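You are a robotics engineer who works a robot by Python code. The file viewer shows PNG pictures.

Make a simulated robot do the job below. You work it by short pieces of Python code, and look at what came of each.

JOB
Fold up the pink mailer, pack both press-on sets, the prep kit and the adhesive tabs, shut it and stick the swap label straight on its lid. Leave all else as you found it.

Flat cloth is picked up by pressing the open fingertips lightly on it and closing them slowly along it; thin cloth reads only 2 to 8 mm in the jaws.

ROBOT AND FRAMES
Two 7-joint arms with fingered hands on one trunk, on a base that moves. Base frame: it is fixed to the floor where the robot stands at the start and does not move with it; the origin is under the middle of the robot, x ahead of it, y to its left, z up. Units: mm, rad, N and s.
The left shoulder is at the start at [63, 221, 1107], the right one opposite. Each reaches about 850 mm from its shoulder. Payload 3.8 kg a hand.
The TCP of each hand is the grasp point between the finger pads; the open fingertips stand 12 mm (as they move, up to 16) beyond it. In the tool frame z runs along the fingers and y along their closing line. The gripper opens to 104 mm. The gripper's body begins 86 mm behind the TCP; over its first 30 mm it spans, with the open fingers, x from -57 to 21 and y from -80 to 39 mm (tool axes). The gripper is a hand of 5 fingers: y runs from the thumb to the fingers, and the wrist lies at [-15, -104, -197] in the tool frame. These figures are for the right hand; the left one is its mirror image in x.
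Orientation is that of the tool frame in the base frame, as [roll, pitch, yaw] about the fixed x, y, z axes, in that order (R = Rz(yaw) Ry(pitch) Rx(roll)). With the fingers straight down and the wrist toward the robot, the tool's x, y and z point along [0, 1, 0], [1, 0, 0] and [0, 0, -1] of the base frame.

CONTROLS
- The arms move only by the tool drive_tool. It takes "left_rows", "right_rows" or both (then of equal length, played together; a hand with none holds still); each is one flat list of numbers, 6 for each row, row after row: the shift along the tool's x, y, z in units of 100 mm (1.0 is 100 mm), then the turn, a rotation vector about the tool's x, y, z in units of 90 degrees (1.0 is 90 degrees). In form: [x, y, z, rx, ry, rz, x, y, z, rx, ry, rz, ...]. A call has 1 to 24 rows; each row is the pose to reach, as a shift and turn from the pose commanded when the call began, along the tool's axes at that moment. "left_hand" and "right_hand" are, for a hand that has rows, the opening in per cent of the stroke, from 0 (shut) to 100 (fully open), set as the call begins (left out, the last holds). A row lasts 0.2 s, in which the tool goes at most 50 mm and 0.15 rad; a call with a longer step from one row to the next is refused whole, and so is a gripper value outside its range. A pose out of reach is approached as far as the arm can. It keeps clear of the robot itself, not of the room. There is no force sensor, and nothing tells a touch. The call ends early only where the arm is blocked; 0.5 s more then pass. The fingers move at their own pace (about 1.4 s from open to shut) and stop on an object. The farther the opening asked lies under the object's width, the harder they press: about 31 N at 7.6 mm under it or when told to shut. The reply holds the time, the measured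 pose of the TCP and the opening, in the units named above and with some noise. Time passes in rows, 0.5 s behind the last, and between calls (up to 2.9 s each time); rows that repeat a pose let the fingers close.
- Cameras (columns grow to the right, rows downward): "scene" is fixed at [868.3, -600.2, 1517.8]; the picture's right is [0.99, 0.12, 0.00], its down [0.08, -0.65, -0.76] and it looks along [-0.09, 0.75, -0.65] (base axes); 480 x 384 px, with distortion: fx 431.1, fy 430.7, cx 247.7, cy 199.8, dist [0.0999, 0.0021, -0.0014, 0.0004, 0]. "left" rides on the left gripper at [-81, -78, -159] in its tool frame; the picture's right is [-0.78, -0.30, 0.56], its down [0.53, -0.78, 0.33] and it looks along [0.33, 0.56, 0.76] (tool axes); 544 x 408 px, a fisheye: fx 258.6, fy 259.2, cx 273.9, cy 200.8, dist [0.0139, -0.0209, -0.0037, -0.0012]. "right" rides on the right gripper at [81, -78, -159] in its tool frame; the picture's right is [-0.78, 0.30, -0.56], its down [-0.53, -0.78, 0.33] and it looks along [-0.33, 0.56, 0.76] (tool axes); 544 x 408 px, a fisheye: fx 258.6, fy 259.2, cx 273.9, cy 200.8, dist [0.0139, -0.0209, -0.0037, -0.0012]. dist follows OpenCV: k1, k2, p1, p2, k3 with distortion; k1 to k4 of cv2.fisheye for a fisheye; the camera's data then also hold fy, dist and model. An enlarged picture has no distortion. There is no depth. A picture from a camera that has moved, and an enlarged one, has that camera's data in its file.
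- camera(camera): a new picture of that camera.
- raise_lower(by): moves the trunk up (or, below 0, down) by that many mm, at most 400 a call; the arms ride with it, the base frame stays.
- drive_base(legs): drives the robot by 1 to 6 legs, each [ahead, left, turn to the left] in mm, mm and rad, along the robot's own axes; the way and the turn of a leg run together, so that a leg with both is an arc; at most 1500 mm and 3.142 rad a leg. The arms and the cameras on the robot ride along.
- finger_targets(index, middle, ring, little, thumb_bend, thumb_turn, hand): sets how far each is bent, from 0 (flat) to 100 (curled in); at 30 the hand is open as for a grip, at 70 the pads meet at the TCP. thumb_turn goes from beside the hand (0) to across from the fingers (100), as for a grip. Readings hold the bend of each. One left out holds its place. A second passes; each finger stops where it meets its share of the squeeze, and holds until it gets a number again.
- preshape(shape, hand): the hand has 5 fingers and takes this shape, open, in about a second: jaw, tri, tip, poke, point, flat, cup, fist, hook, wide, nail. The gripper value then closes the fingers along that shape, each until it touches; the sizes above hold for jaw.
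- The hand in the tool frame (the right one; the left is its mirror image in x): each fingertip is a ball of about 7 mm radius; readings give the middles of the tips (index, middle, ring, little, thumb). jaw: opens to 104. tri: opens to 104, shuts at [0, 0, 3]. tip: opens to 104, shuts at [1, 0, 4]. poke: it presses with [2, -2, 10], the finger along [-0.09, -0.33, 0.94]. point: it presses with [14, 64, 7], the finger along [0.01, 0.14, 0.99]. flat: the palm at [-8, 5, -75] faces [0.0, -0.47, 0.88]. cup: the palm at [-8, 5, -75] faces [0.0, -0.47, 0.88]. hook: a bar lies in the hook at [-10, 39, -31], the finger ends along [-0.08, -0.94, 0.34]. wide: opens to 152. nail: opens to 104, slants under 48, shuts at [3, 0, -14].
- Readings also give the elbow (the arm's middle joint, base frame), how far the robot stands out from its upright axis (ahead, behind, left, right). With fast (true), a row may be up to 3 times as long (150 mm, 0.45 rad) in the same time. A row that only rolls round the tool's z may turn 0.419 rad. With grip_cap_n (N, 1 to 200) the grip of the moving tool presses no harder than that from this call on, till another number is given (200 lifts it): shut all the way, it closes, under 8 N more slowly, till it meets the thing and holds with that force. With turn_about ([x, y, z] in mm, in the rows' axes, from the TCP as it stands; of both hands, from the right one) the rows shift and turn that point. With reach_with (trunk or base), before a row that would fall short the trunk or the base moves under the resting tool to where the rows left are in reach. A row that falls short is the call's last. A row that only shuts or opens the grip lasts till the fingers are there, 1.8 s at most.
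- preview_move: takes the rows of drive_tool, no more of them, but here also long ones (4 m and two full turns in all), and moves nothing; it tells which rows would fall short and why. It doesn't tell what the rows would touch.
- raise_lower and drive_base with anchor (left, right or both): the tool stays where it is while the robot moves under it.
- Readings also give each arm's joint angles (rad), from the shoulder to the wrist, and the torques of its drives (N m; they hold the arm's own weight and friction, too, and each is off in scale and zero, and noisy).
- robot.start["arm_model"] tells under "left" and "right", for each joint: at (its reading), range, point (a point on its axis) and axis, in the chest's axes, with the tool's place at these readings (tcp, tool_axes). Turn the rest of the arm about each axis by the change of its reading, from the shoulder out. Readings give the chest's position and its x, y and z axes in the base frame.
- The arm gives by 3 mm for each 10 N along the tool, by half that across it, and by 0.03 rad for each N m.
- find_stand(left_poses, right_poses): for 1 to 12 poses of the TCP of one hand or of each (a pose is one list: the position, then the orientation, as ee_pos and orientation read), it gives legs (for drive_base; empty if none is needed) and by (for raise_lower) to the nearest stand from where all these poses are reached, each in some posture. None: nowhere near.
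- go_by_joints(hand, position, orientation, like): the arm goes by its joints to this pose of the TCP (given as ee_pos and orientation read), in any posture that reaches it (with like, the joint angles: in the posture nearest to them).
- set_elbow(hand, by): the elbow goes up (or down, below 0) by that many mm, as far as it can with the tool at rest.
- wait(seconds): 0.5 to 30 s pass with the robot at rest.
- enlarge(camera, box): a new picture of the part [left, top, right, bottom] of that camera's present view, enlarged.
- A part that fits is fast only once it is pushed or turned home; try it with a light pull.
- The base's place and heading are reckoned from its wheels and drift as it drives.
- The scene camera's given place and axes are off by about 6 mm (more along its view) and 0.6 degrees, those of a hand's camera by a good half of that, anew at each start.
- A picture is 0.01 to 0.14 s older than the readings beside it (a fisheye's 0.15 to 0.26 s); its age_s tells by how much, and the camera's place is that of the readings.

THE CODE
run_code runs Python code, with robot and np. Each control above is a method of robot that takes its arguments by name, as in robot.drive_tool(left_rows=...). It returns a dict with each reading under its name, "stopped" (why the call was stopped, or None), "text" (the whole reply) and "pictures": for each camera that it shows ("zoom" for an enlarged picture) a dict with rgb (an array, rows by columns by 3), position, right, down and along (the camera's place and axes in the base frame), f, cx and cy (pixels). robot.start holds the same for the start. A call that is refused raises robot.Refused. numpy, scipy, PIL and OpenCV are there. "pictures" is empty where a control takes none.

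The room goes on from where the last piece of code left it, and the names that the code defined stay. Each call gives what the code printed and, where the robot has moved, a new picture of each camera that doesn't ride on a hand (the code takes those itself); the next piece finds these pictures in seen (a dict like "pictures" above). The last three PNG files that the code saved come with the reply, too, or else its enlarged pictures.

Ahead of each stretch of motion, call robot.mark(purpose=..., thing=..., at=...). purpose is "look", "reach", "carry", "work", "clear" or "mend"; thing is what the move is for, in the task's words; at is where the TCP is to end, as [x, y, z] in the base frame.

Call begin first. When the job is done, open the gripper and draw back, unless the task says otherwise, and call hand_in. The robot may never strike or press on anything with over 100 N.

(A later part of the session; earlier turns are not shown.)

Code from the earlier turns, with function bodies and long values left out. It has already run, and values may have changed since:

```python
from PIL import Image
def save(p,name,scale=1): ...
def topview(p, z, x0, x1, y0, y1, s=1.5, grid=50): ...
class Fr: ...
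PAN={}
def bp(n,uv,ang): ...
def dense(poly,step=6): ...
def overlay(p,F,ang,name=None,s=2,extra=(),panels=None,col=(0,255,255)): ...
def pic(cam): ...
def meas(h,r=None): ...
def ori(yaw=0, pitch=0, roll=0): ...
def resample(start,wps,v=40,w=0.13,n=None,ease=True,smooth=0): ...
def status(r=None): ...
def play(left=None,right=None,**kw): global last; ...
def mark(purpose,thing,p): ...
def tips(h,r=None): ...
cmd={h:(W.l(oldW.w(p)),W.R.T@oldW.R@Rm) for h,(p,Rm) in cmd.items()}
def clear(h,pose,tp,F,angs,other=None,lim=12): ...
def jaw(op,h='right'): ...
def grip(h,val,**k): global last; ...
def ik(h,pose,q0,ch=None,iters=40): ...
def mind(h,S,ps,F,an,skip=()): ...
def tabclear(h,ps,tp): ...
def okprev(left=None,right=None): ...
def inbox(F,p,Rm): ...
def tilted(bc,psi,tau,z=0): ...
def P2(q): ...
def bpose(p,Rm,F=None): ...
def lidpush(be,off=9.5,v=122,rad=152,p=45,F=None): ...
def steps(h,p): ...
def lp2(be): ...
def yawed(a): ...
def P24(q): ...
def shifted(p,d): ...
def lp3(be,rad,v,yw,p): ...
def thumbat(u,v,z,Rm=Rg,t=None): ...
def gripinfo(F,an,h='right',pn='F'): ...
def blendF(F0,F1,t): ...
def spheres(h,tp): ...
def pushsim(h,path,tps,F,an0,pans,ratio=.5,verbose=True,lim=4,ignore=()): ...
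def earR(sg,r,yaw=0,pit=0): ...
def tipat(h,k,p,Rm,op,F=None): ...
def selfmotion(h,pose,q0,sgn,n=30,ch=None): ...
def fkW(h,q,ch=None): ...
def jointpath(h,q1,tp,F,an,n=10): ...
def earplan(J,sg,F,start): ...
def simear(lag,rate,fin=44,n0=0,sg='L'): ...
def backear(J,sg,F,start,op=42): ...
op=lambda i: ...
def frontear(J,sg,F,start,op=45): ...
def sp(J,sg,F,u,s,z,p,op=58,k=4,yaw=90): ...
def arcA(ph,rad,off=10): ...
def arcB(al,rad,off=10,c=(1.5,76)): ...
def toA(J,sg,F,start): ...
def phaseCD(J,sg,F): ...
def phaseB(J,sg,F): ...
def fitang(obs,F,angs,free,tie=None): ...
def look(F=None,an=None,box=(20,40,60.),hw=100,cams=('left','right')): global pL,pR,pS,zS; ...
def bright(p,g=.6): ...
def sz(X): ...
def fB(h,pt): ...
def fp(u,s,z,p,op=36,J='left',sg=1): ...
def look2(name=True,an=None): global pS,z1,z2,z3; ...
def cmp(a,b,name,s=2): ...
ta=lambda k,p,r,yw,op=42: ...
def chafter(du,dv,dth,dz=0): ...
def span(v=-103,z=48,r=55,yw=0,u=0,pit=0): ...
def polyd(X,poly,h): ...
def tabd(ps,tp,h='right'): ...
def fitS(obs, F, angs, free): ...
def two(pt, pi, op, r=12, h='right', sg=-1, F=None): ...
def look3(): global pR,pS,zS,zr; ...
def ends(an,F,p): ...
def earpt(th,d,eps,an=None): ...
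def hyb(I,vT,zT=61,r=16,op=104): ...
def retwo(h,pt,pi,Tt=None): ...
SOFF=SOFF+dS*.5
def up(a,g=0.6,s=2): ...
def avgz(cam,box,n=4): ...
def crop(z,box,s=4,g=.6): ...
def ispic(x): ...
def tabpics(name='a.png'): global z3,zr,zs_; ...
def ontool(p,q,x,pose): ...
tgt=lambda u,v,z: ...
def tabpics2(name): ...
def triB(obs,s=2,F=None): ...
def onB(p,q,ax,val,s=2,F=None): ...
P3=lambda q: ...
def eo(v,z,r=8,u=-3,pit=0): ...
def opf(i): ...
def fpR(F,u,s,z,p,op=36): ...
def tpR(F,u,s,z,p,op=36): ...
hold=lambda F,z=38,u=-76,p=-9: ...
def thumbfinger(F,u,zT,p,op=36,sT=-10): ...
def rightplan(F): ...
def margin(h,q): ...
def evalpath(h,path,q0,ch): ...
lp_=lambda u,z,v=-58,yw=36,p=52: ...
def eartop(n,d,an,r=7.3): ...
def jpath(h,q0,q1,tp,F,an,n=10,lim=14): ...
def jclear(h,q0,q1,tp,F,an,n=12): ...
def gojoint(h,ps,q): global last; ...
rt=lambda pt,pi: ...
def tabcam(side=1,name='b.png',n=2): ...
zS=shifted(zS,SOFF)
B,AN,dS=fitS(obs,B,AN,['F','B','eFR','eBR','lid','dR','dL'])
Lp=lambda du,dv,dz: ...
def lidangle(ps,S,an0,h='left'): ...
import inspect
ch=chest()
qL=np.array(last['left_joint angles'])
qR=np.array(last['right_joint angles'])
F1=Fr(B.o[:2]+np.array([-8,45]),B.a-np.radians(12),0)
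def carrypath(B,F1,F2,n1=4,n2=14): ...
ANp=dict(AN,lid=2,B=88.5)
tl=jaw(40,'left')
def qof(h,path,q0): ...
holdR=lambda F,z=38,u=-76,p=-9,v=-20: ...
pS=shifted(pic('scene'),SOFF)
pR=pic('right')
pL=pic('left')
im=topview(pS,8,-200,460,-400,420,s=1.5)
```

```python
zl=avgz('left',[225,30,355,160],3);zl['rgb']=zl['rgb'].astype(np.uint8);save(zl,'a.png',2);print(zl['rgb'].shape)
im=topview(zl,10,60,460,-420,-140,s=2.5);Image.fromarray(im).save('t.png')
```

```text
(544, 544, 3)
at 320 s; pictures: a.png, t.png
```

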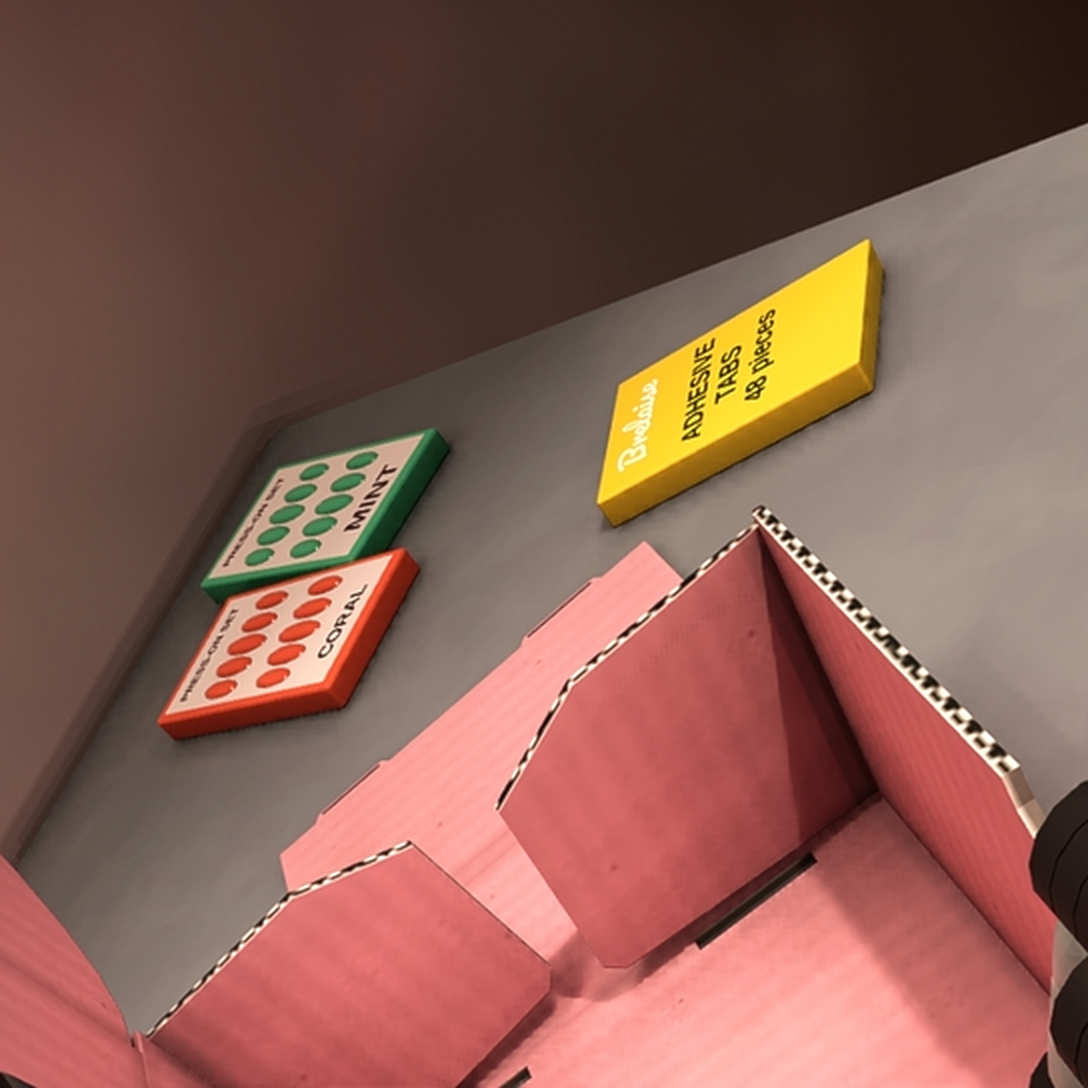

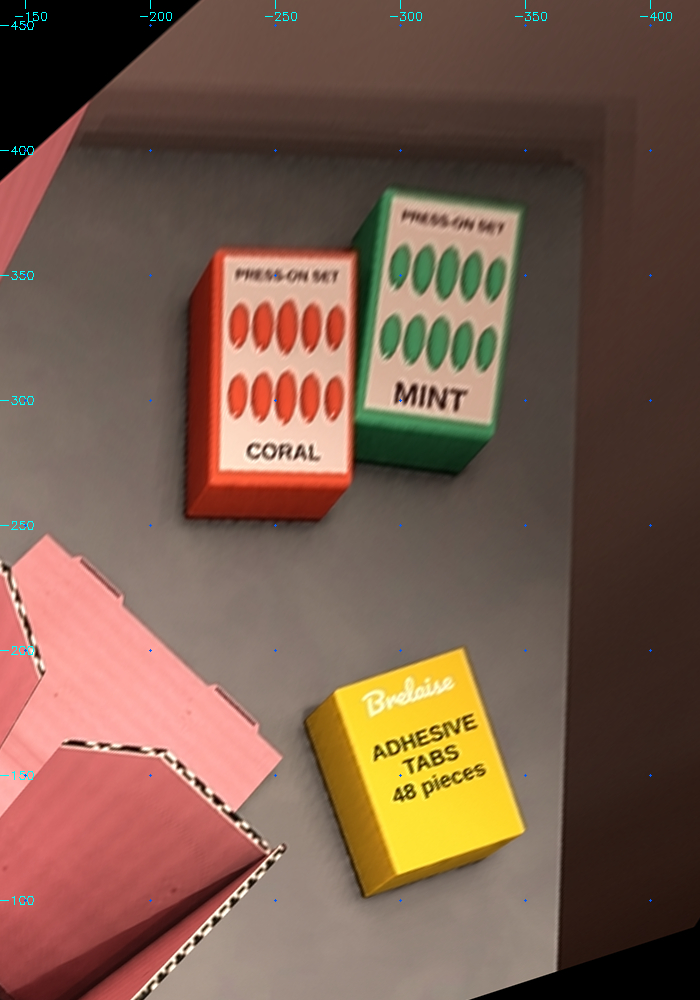

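```python
W0=Fr((0,0),0,0)
tb=np.array([onB(zl,q,2,z_,F=W0) for q,z_ in (((613,527),-1.8),((872,392),-1.8),((868,238),10.5),((620,383),10.5),((597,503),10.5),((859,364),10.5))]);print(tb)
print('flap corner',onB(zl,(645,541),2,0,F=W0),B.w(np.array([-68.4,-270,0])).round(1),onB(zl,(279,857),2,0,F=W0),B.w(np.array([68.4,-270,0])).round(1))
tabs=tb[[0,1,2,3],:2]
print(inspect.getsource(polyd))
F2=Fr((0,30),np.radians(-40),0)
def cpath(ts):
    o=[]
    for t in ts:
        s=np.clip(t/.38,0,1);s=1-(1-s)**1.6
        c=B.o[:2]+(F2.o[:2]-B.o[:2])*s+np.array([10,0])*np.sin(np.pi*t)
        r=np.clip((t-.06)/.94,0,1);r=np.interp(r,[0,.12,1],[0,.06,1])
        o.append(Fr(c,B.a+(F2.a-B.a)*r,0))
    return o
Gs=cpath(np.arange(1,21)/20)
from matplotlib.path import Path as _P
```

```text
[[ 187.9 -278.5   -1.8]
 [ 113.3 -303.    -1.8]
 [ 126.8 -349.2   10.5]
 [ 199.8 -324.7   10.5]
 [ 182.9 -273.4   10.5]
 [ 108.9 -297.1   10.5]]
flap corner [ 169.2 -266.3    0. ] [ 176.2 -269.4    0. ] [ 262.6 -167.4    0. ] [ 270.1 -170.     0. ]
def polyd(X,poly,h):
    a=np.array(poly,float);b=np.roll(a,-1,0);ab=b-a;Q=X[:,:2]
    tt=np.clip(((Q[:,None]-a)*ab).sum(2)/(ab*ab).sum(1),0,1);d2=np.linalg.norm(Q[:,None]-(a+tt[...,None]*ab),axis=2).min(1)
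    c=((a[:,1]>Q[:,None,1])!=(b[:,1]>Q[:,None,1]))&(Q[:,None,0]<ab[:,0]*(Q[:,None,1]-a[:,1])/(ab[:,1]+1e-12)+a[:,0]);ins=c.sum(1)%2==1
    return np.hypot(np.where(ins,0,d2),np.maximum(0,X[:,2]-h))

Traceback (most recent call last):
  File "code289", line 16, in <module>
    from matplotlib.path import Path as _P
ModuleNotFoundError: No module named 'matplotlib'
at 320 s; pictures: none, as the robot has not moved
```

```python
def flapd(G,off=(0,0)):
    X=np.vstack([G.w(bp(n,dense(PAN[n]['poly']),AN)) for n in ('oR','iR')])+np.r_[off,0];return polyd(X,tabs,12).min().round()
print([flapd(G) for G in [B]+Gs]);print([flapd(G,(-7,3)) for G in [B]+Gs])
VR=-35
holdR=lambda F,z=38,u=-76,p=-9,v=VR: bpose([u,v,z],ori(0,p),F)
RL=cmd['left'][1]
LW=(np.array([-45.,262,128]),hold(F2,p=0)[1])
pl=resample(cmd['left'],[Lp(30,-25,68),Lp(10,-5,76),Lp(-5,60,84),(np.array([-115.,190,125]),RL),LW],v=36,w=.13,smooth=1)
pr=[cmd['right']]*2+resample(cmd['right'],[tgt(-59,112,84),tgt(-62,104,104),holdR(B,112,-72,18,50),holdR(B,100,-75,2,-22),holdR(B,72,-76,-6),holdR(B)],v=30,w=.12,smooth=1)
print(len(pl),len(pr),steps('left',pl),steps('right',pr))
tl=jaw(32,'left');tr=jaw(52)
for i in range(max(len(pl),len(pr))):
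    a=pl[min(i,len(pl)-1)];b=pr[min(i,len(pr)-1)]
    print(i,'L',clear('left',a,tl,B,ANp,('right',b,tr),10),tabclear('left',a,tl),'R',clear('right',b,tr,B,ANp,None,10))
for G in Gs[::3]+[Gs[-1]]: print(clear('left',LW,tl,G,ANp,('right',holdR(G),jaw(2)),30))
print(evalpath('left',pl+[hold(F2,110,p=0),hold(F2)],qL,ch)[:2],evalpath('right',pr+[holdR(G) for G in Gs],qR,ch)[:2])
print(okprev(left=pl,right=pr))
```

```text
[np.float64(12.0), np.float64(26.0), np.float64(36.0), np.float64(45.0), np.float64(52.0), np.float64(59.0), np.float64(65.0), np.float64(71.0), np.float64(75.0), np.float64(72.0), np.float64(70.0), np.float64(70.0), np.float64(73.0), np.float64(85.0), np.float64(103.0), np.float64(125.0), np.float64(148.0), np.float64(172.0), np.float64(191.0), np.float64(208.0), np.float64(225.0)]
[np.float64(17.0), np.float64(31.0), np.float64(41.0), np.float64(50.0), np.float64(57.0), np.float64(64.0), np.float64(70.0), np.float64(77.0), np.float64(80.0), np.float64(77.0), np.float64(75.0), np.float64(75.0), np.float64(79.0), np.float64(92.0), np.float64(110.0), np.float64(132.0), np.float64(156.0), np.float64(180.0), np.float64(199.0), np.float64(215.0), np.float64(233.0)]
11 12 (np.float64(33.7), np.float64(0.054)) (np.float64(26.4), np.float64(0.11))
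0 L lid/little:3 lid/palm:6 dL/palm:7 (92, 375) R iL/index:-6 eFL/index:-5 sL/index:-5 oL/index:-2 iL/middle:6 sL/middle:8
1 L OTHER middle/index:35 (97, 381) R iL/index:-6 eFL/index:-5 sL/index:-5 oL/index:-2 iL/middle:6 sL/middle:8
2 L OTHER index/index:27 (103, 376) R sL/index:5 iL/index:6 oL/index:9
3 L  (106, 362) R 
4 L  (108, 341) R 
5 L  (110, 311) R 
6 L  (111, 282) R 
7 L  (113, 258) R 
8 L  (115, 237) R 
9 L  (117, 220) R 
10 L  (118, 207) R 
11 L  (118, 207) R 

dL/index:29
dL/middle:17 dL/index:26 dL/ring:27





(np.float64(0.19723779567585753), np.float64(8.535810307088654e-13)) (np.float64(0.06214517895478089), np.float64(4.44154545266574e-13))
True
at 320 s; pictures: scene
```

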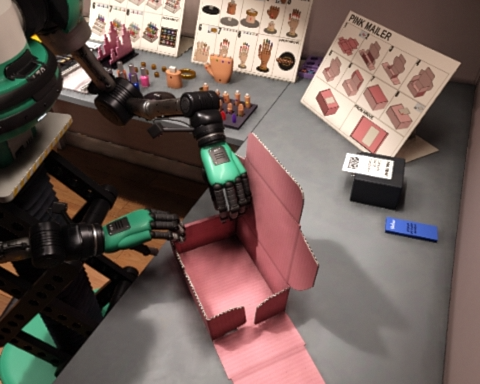

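```python
LW=(np.array([-55.,285,128]),hold(F2,p=0)[1])
pl=resample(cmd['left'],[Lp(30,-25,68),Lp(10,-5,76),Lp(-5,60,84),(np.array([-115.,190,125]),RL),LW],v=36,w=.13,smooth=1)
if okprev(left=pl,right=pr):
    mark('reach','pink mailer: front wall',pr[-1][0])
    play(left=pl,right=pr);status()
    print(B.l(tips('right')).round(1))
    look(box=(20,0,90.),hw=120)
```

```text
left pos [-54.9 285.3 127.5] err [ 0.1  0.3 -0.5] roterr [-0.6 -1.1 -0.1] open 34.5 q [ 0.29  0.67 -0.2   1.94 -2.05  1.38  2.61]
right pos [   0.6 -114.4   38.5] err [ 0.5 -0.8  0.5] roterr [ 0.1 -0.2  0.1] open 51.6 q [ 0.02  0.56 -0.2   2.05  0.62 -1.35 -0.13]
t 323.6 stopped None
[[ -44.8  -29.8   30.2]
 [ -43.4  -46.4   29.5]
 [ -43.1  -62.5   33.1]
 [ -38.8  -77.9   45.3]
 [-110.1  -35.8   41.1]]
at 324 s; pictures: scene, s.png, l.png, r.png
```

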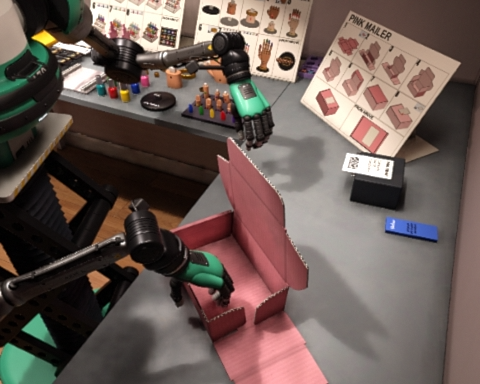

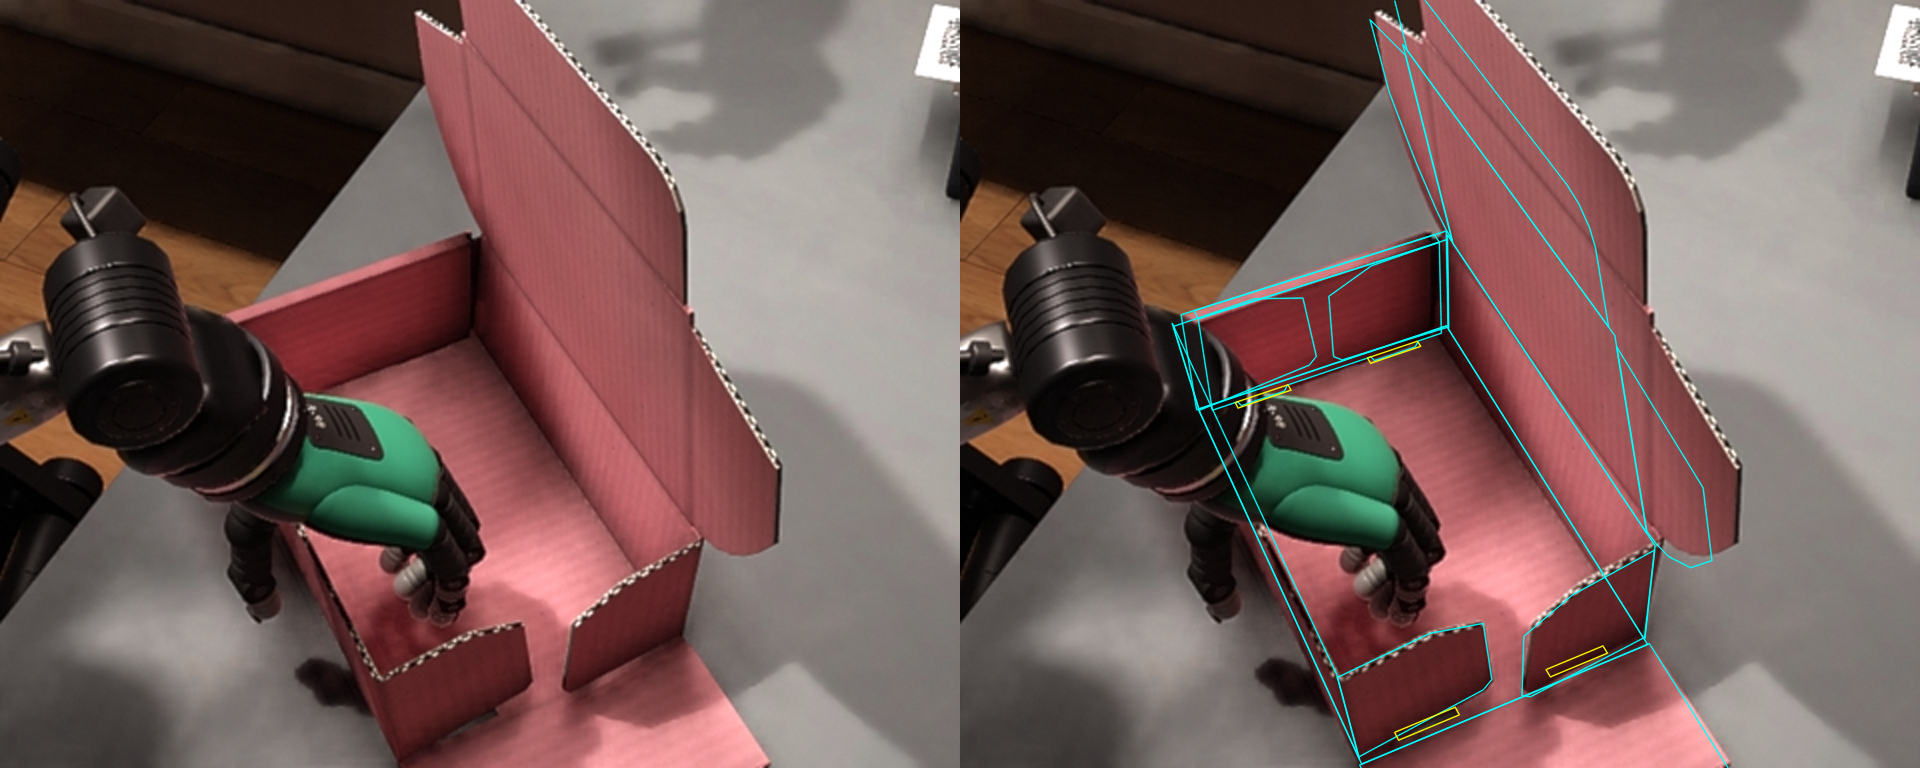

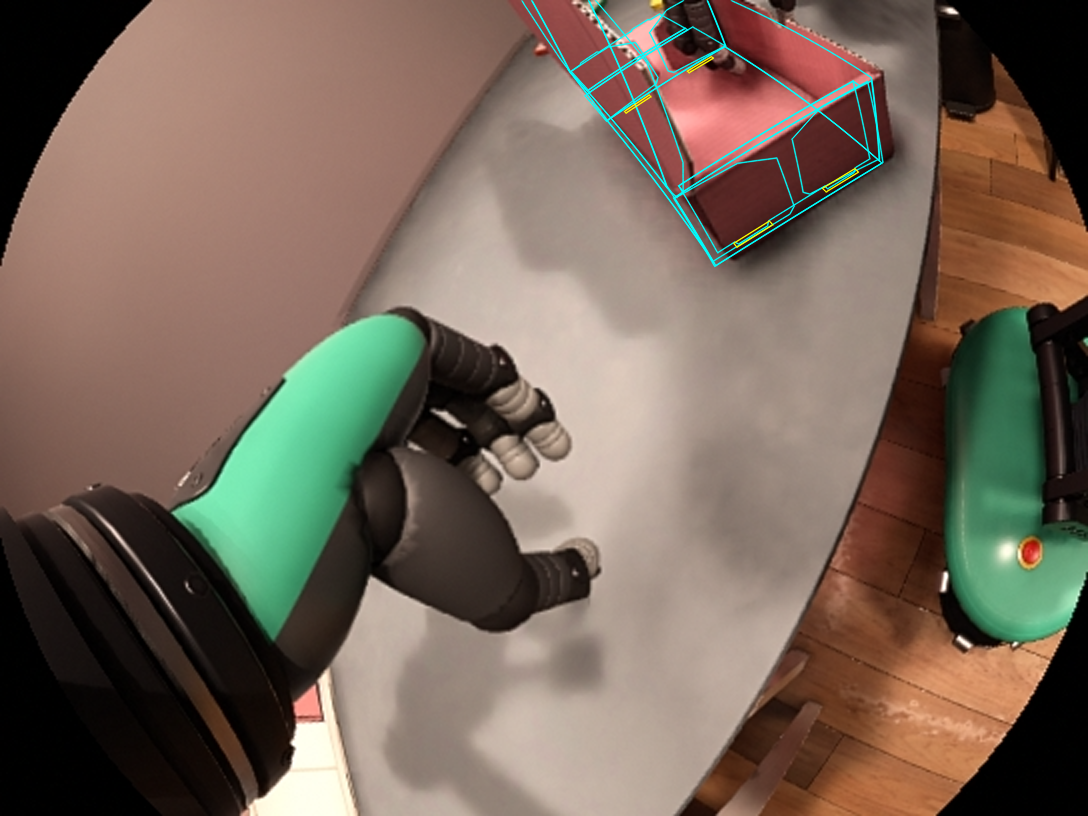

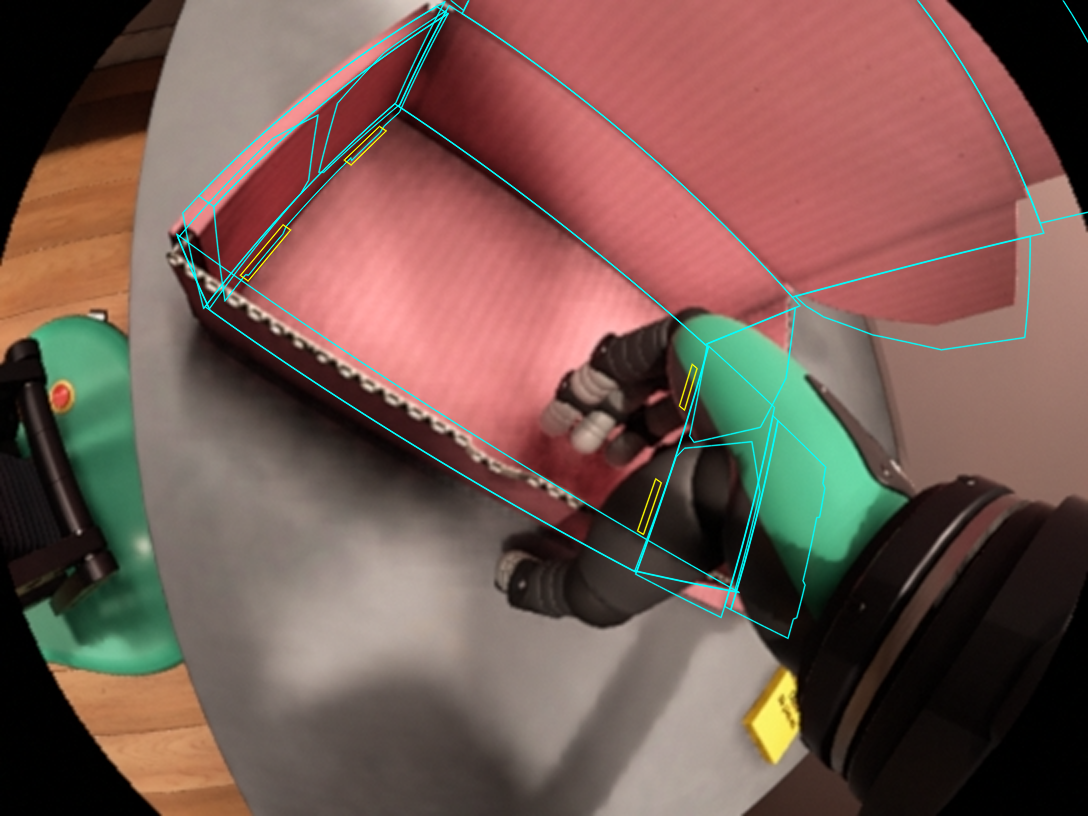

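```python
obs=[(zS,'base',[[-75.5,-118.5]],P2((401,763))),(zS,'base',[[75.5,-118.5]],P2((685,636))),(zS,'F',[[-147.5,-115.7]],P2((377,680))),(zS,'eFR',[[-129.2,-185.5]],P2((523,623))),(zS,'eBR',[[129.2,-185.4]],P2((570,624))),(zS,'eBR',[[145,-115.5]],P2((700,541))),
(zS,'lid',[[292.3,-108]],P2((692,315))),(zS,'dR',[[262.9,-171.1]],P2((780,464))),(zS,'dR',[[211.1,-171.4]],P2((778,540))),(zS,'dL',[[262.9,171.1]],P2((418,13))),
(pL,'base',[[-75.5,118.5,-1]],P2((893,152))),(pL,'base',[[75.5,118.5,-1]],P2((728,256))),(pL,'oL',[[-75.5,192.4]],P2((881,76))),
(pR,'F',[[-147.5,115.7]],P2((171,256))),(pR,'lid',[[148.3,-108]],P2((788,287))),(pR,'dR',[[262.9,-171.1]],P2((1014,303)))]
B,AN,dS=fitS(obs,B,AN,['F','B','eFR','eBR','lid','dR','dL'])
print(B.l(tips('right')).round(1),B.l(meas('right')[0]).round(1))
print(onB(pR,(400,399),2,72.5),onB(pR,(230,301),2,72.5),onB(pR,(560,495),2,72.5))
```

```text
pose [ 21.6 -39. ] 48.7 dS [-0.6 -2.   1.1] {'F': 86.8, 'B': 84.4, 'eFR': 93.8, 'eBR': 84.2, 'lid': 10.0, 'dR': -2.9, 'dL': -2.0} res [3.  1.7 2.6 0.2 0.8 0.4 0.7 1.  0.  0.2 2.6 4.  3.7 2.7 0.5 2.6]
[[ -38.8  -29.    30.2]
 [ -38.1  -45.6   29.5]
 [ -38.3  -61.7   33.1]
 [ -34.5  -77.3   45.3]
 [-104.4  -32.7   41.1]] [-70.5 -34.   38.5]
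[-75.9  35.6  72.5] [-77.7  90.9  72.5] [-77.1 -21.1  72.5]
at 324 s; pictures: none, as the robot has not moved
```

```python
overlay(pR,B,AN,'r.png',2)
zr=avgz('right',[70,0,260,170],2);zr['rgb']=zr['rgb'].astype(np.uint8);Image.fromarray(crop(zr,[0,0,544,486],2,.75)).save('a.png')
zl=avgz('left',[320,20,460,140],2);zl['rgb']=zl['rgb'].astype(np.uint8);Image.fromarray(crop(zl,[0,0,544,466],2,.6)).save('b.png')
```

```text
at 324 s; pictures: r.png, a.png, b.png
```

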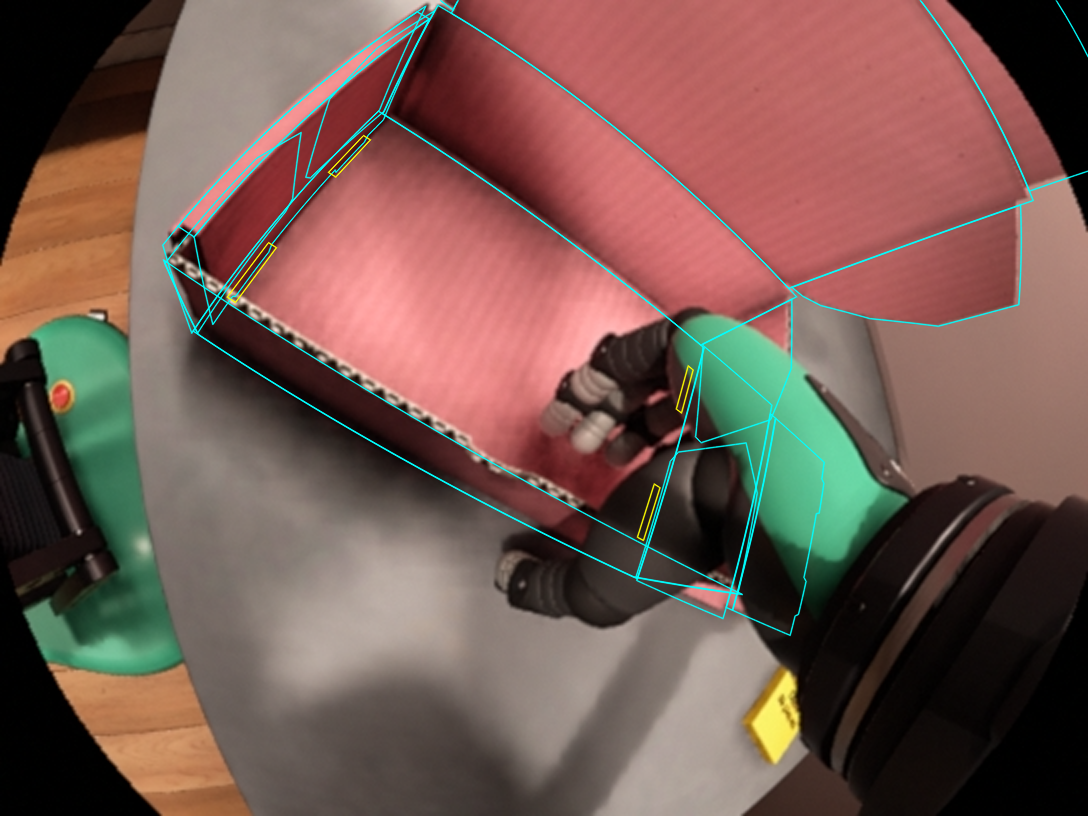

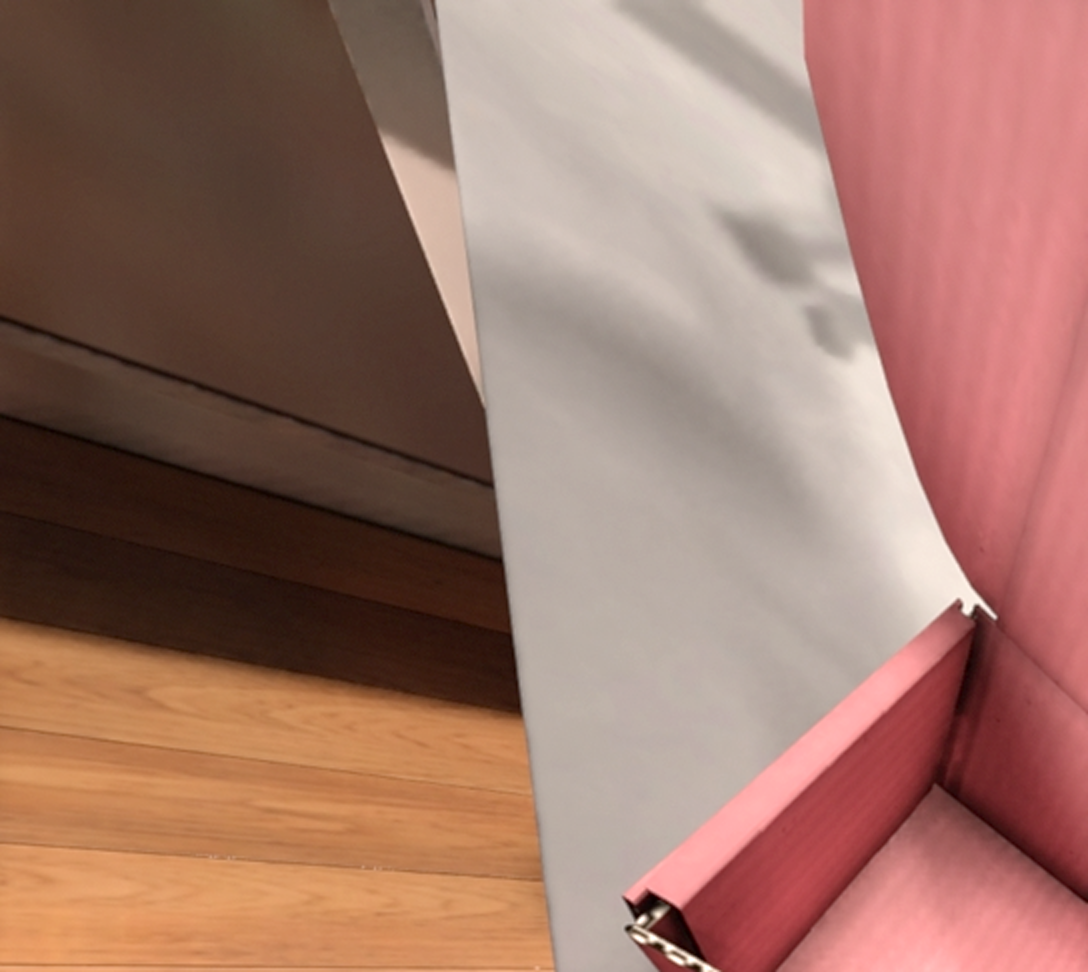

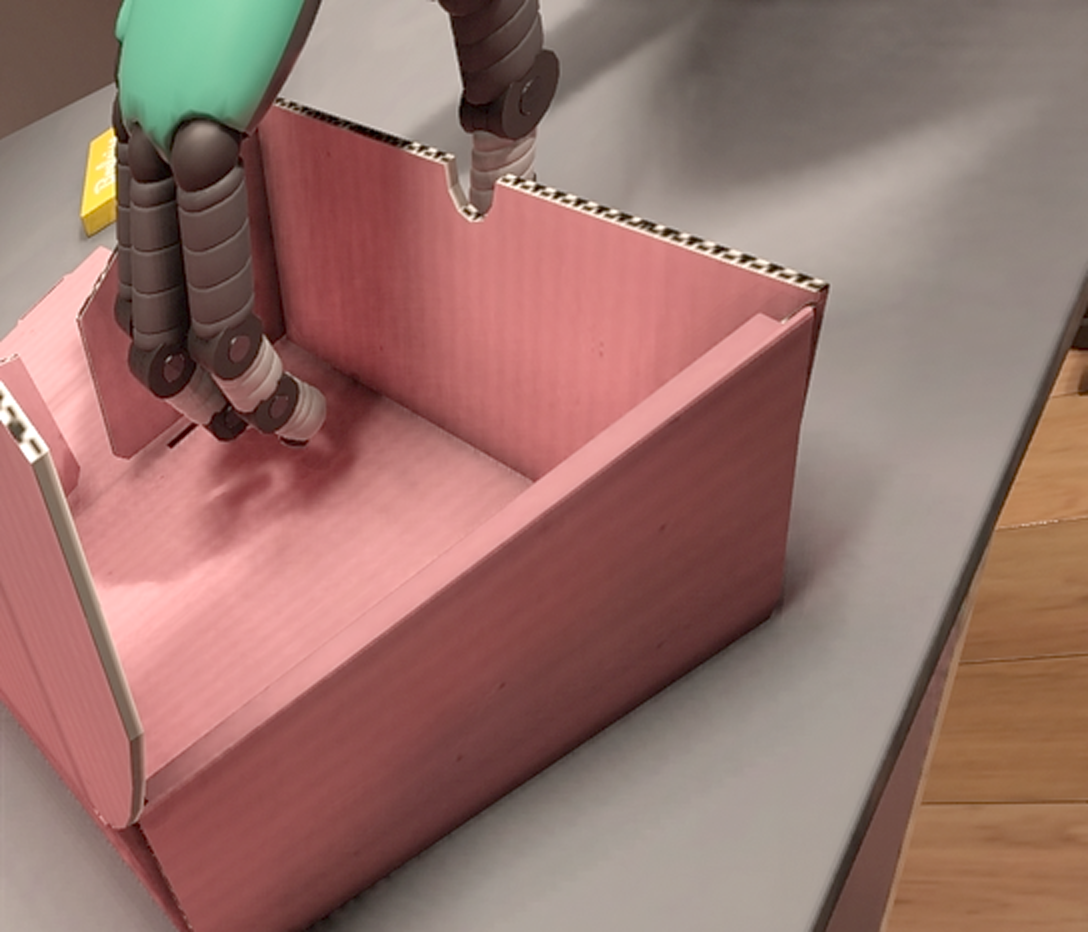

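```python
Gs=cpath(np.arange(1,21)/20)
print([flapd(G) for G in [B]+Gs[:6]])
a=holdR(B,u=-75.5)
cp_=[holdR(G,u=-75.5) for G in Gs]
if okprev(right=[a]+cp_):
    mark('reach','pink mailer: front wall',a[0])
    play(right=resample(cmd['right'],[a],n=2,ease=False)+[a],right_hand=16,grip_cap_n=12)
    grip('right',0,grip_cap_n=12)
    print(B.l(tips('right')).round(1),fB('right',meas('right')[0]))
    look(box=(20,0,90.),hw=120,cams=('right',))
```

```text
[np.float64(12.0), np.float64(26.0), np.float64(37.0), np.float64(46.0), np.float64(52.0), np.float64(58.0), np.float64(64.0)]
right opening 2.1 [[5.2, 5.7, 3.5], [-11.2, 4.8, 3.6], [-27.5, 3.6, 1.2], [-42.5, 3.6, -11.7], [-0.2, -10.1, 2.1]] 326.0
[[-69.5 -29.1  32. ]
 [-70.5 -45.4  32. ]
 [-71.3 -61.7  34.6]
 [-69.4 -76.7  47.4]
 [-84.9 -34.4  35.8]] [ 1.3 -1.6 -2.5]
at 326 s; pictures: scene, s.png, r.png
```

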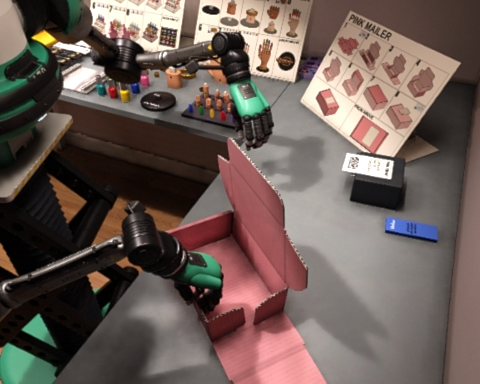

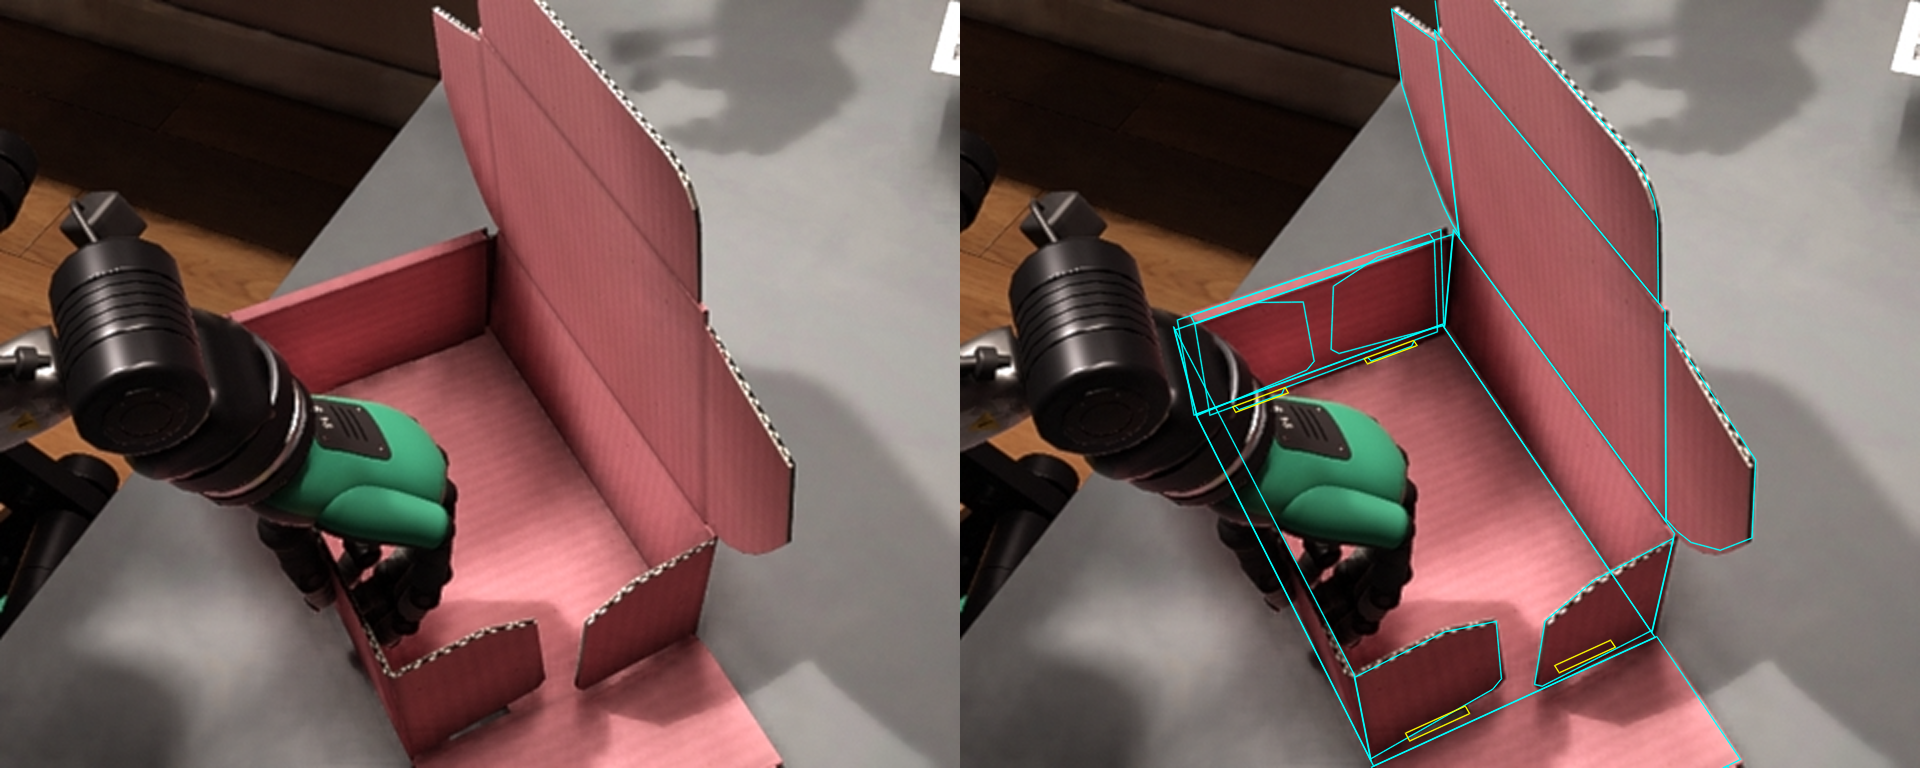

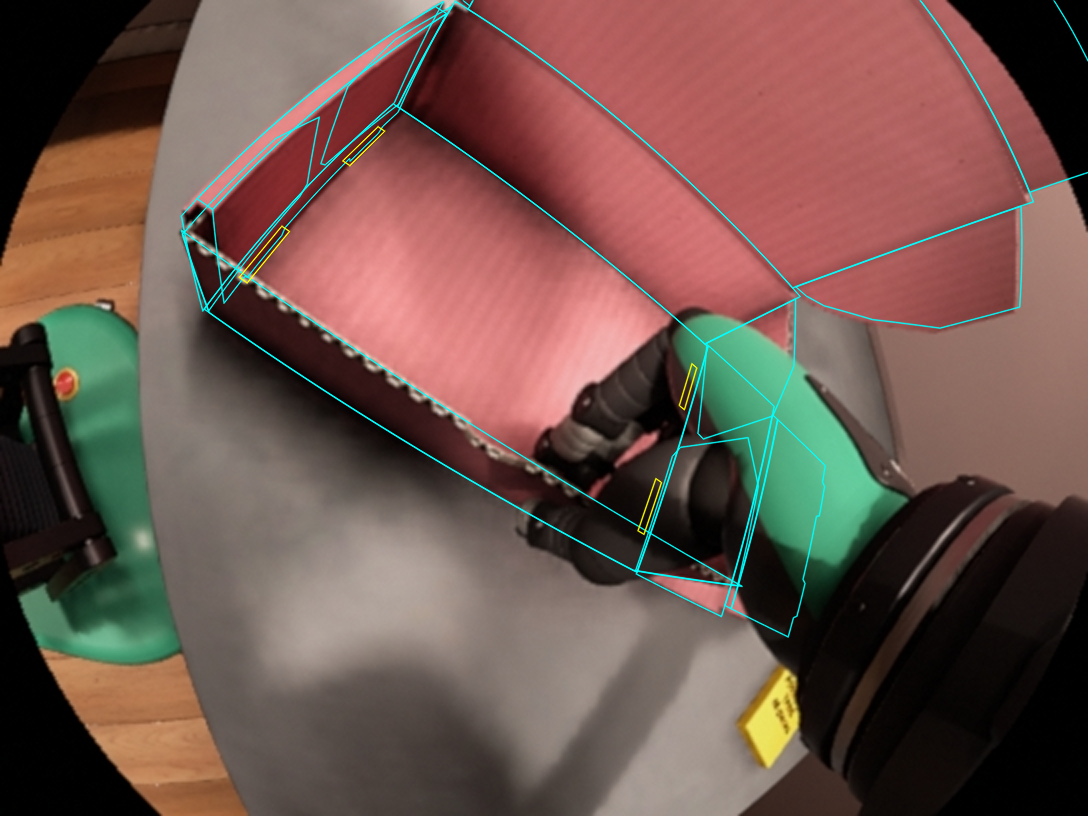

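```python
print(steps('right',cp_))
if okprev(right=cp_):
    mark('carry','pink mailer: turn it for the right wall',cp_[-1][0])
    play(right=cp_);status()
    B=Fr(F2.o[:2],F2.a,0)
    print(B.l(tips('right')).round(1),fB('right',meas('right')[0]))
    look(box=(20,-30,70.),hw=125)
```

```text
(np.float64(14.5), np.float64(0.088))
left pos [-55.1 285.5 127.3] err [-0.1  0.5 -0.7] roterr [-0.7 -1.1 -0.1] open 34.5 q [ 0.29  0.66 -0.2   1.94 -2.05  1.38  2.61]
right pos [-79.5  52.6  38.3] err [0.9 0.9 0.3] roterr [ 0.2 -0.1  0.2] open 1.4 q [ 0.19 -0.04 -0.75  1.83 -0.46 -1.99  1.53]
t 331.0 stopped None
[[-72.9 -28.3  33.8]
 [-69.5 -44.9  35.6]
 [-72.6 -62.1  36.6]
 [-72.3 -77.1  49.6]
 [-84.9 -33.9  37.7]] [ 1.5  0.4 -3. ]
at 331 s; pictures: scene, s.png, l.png, r.png
```

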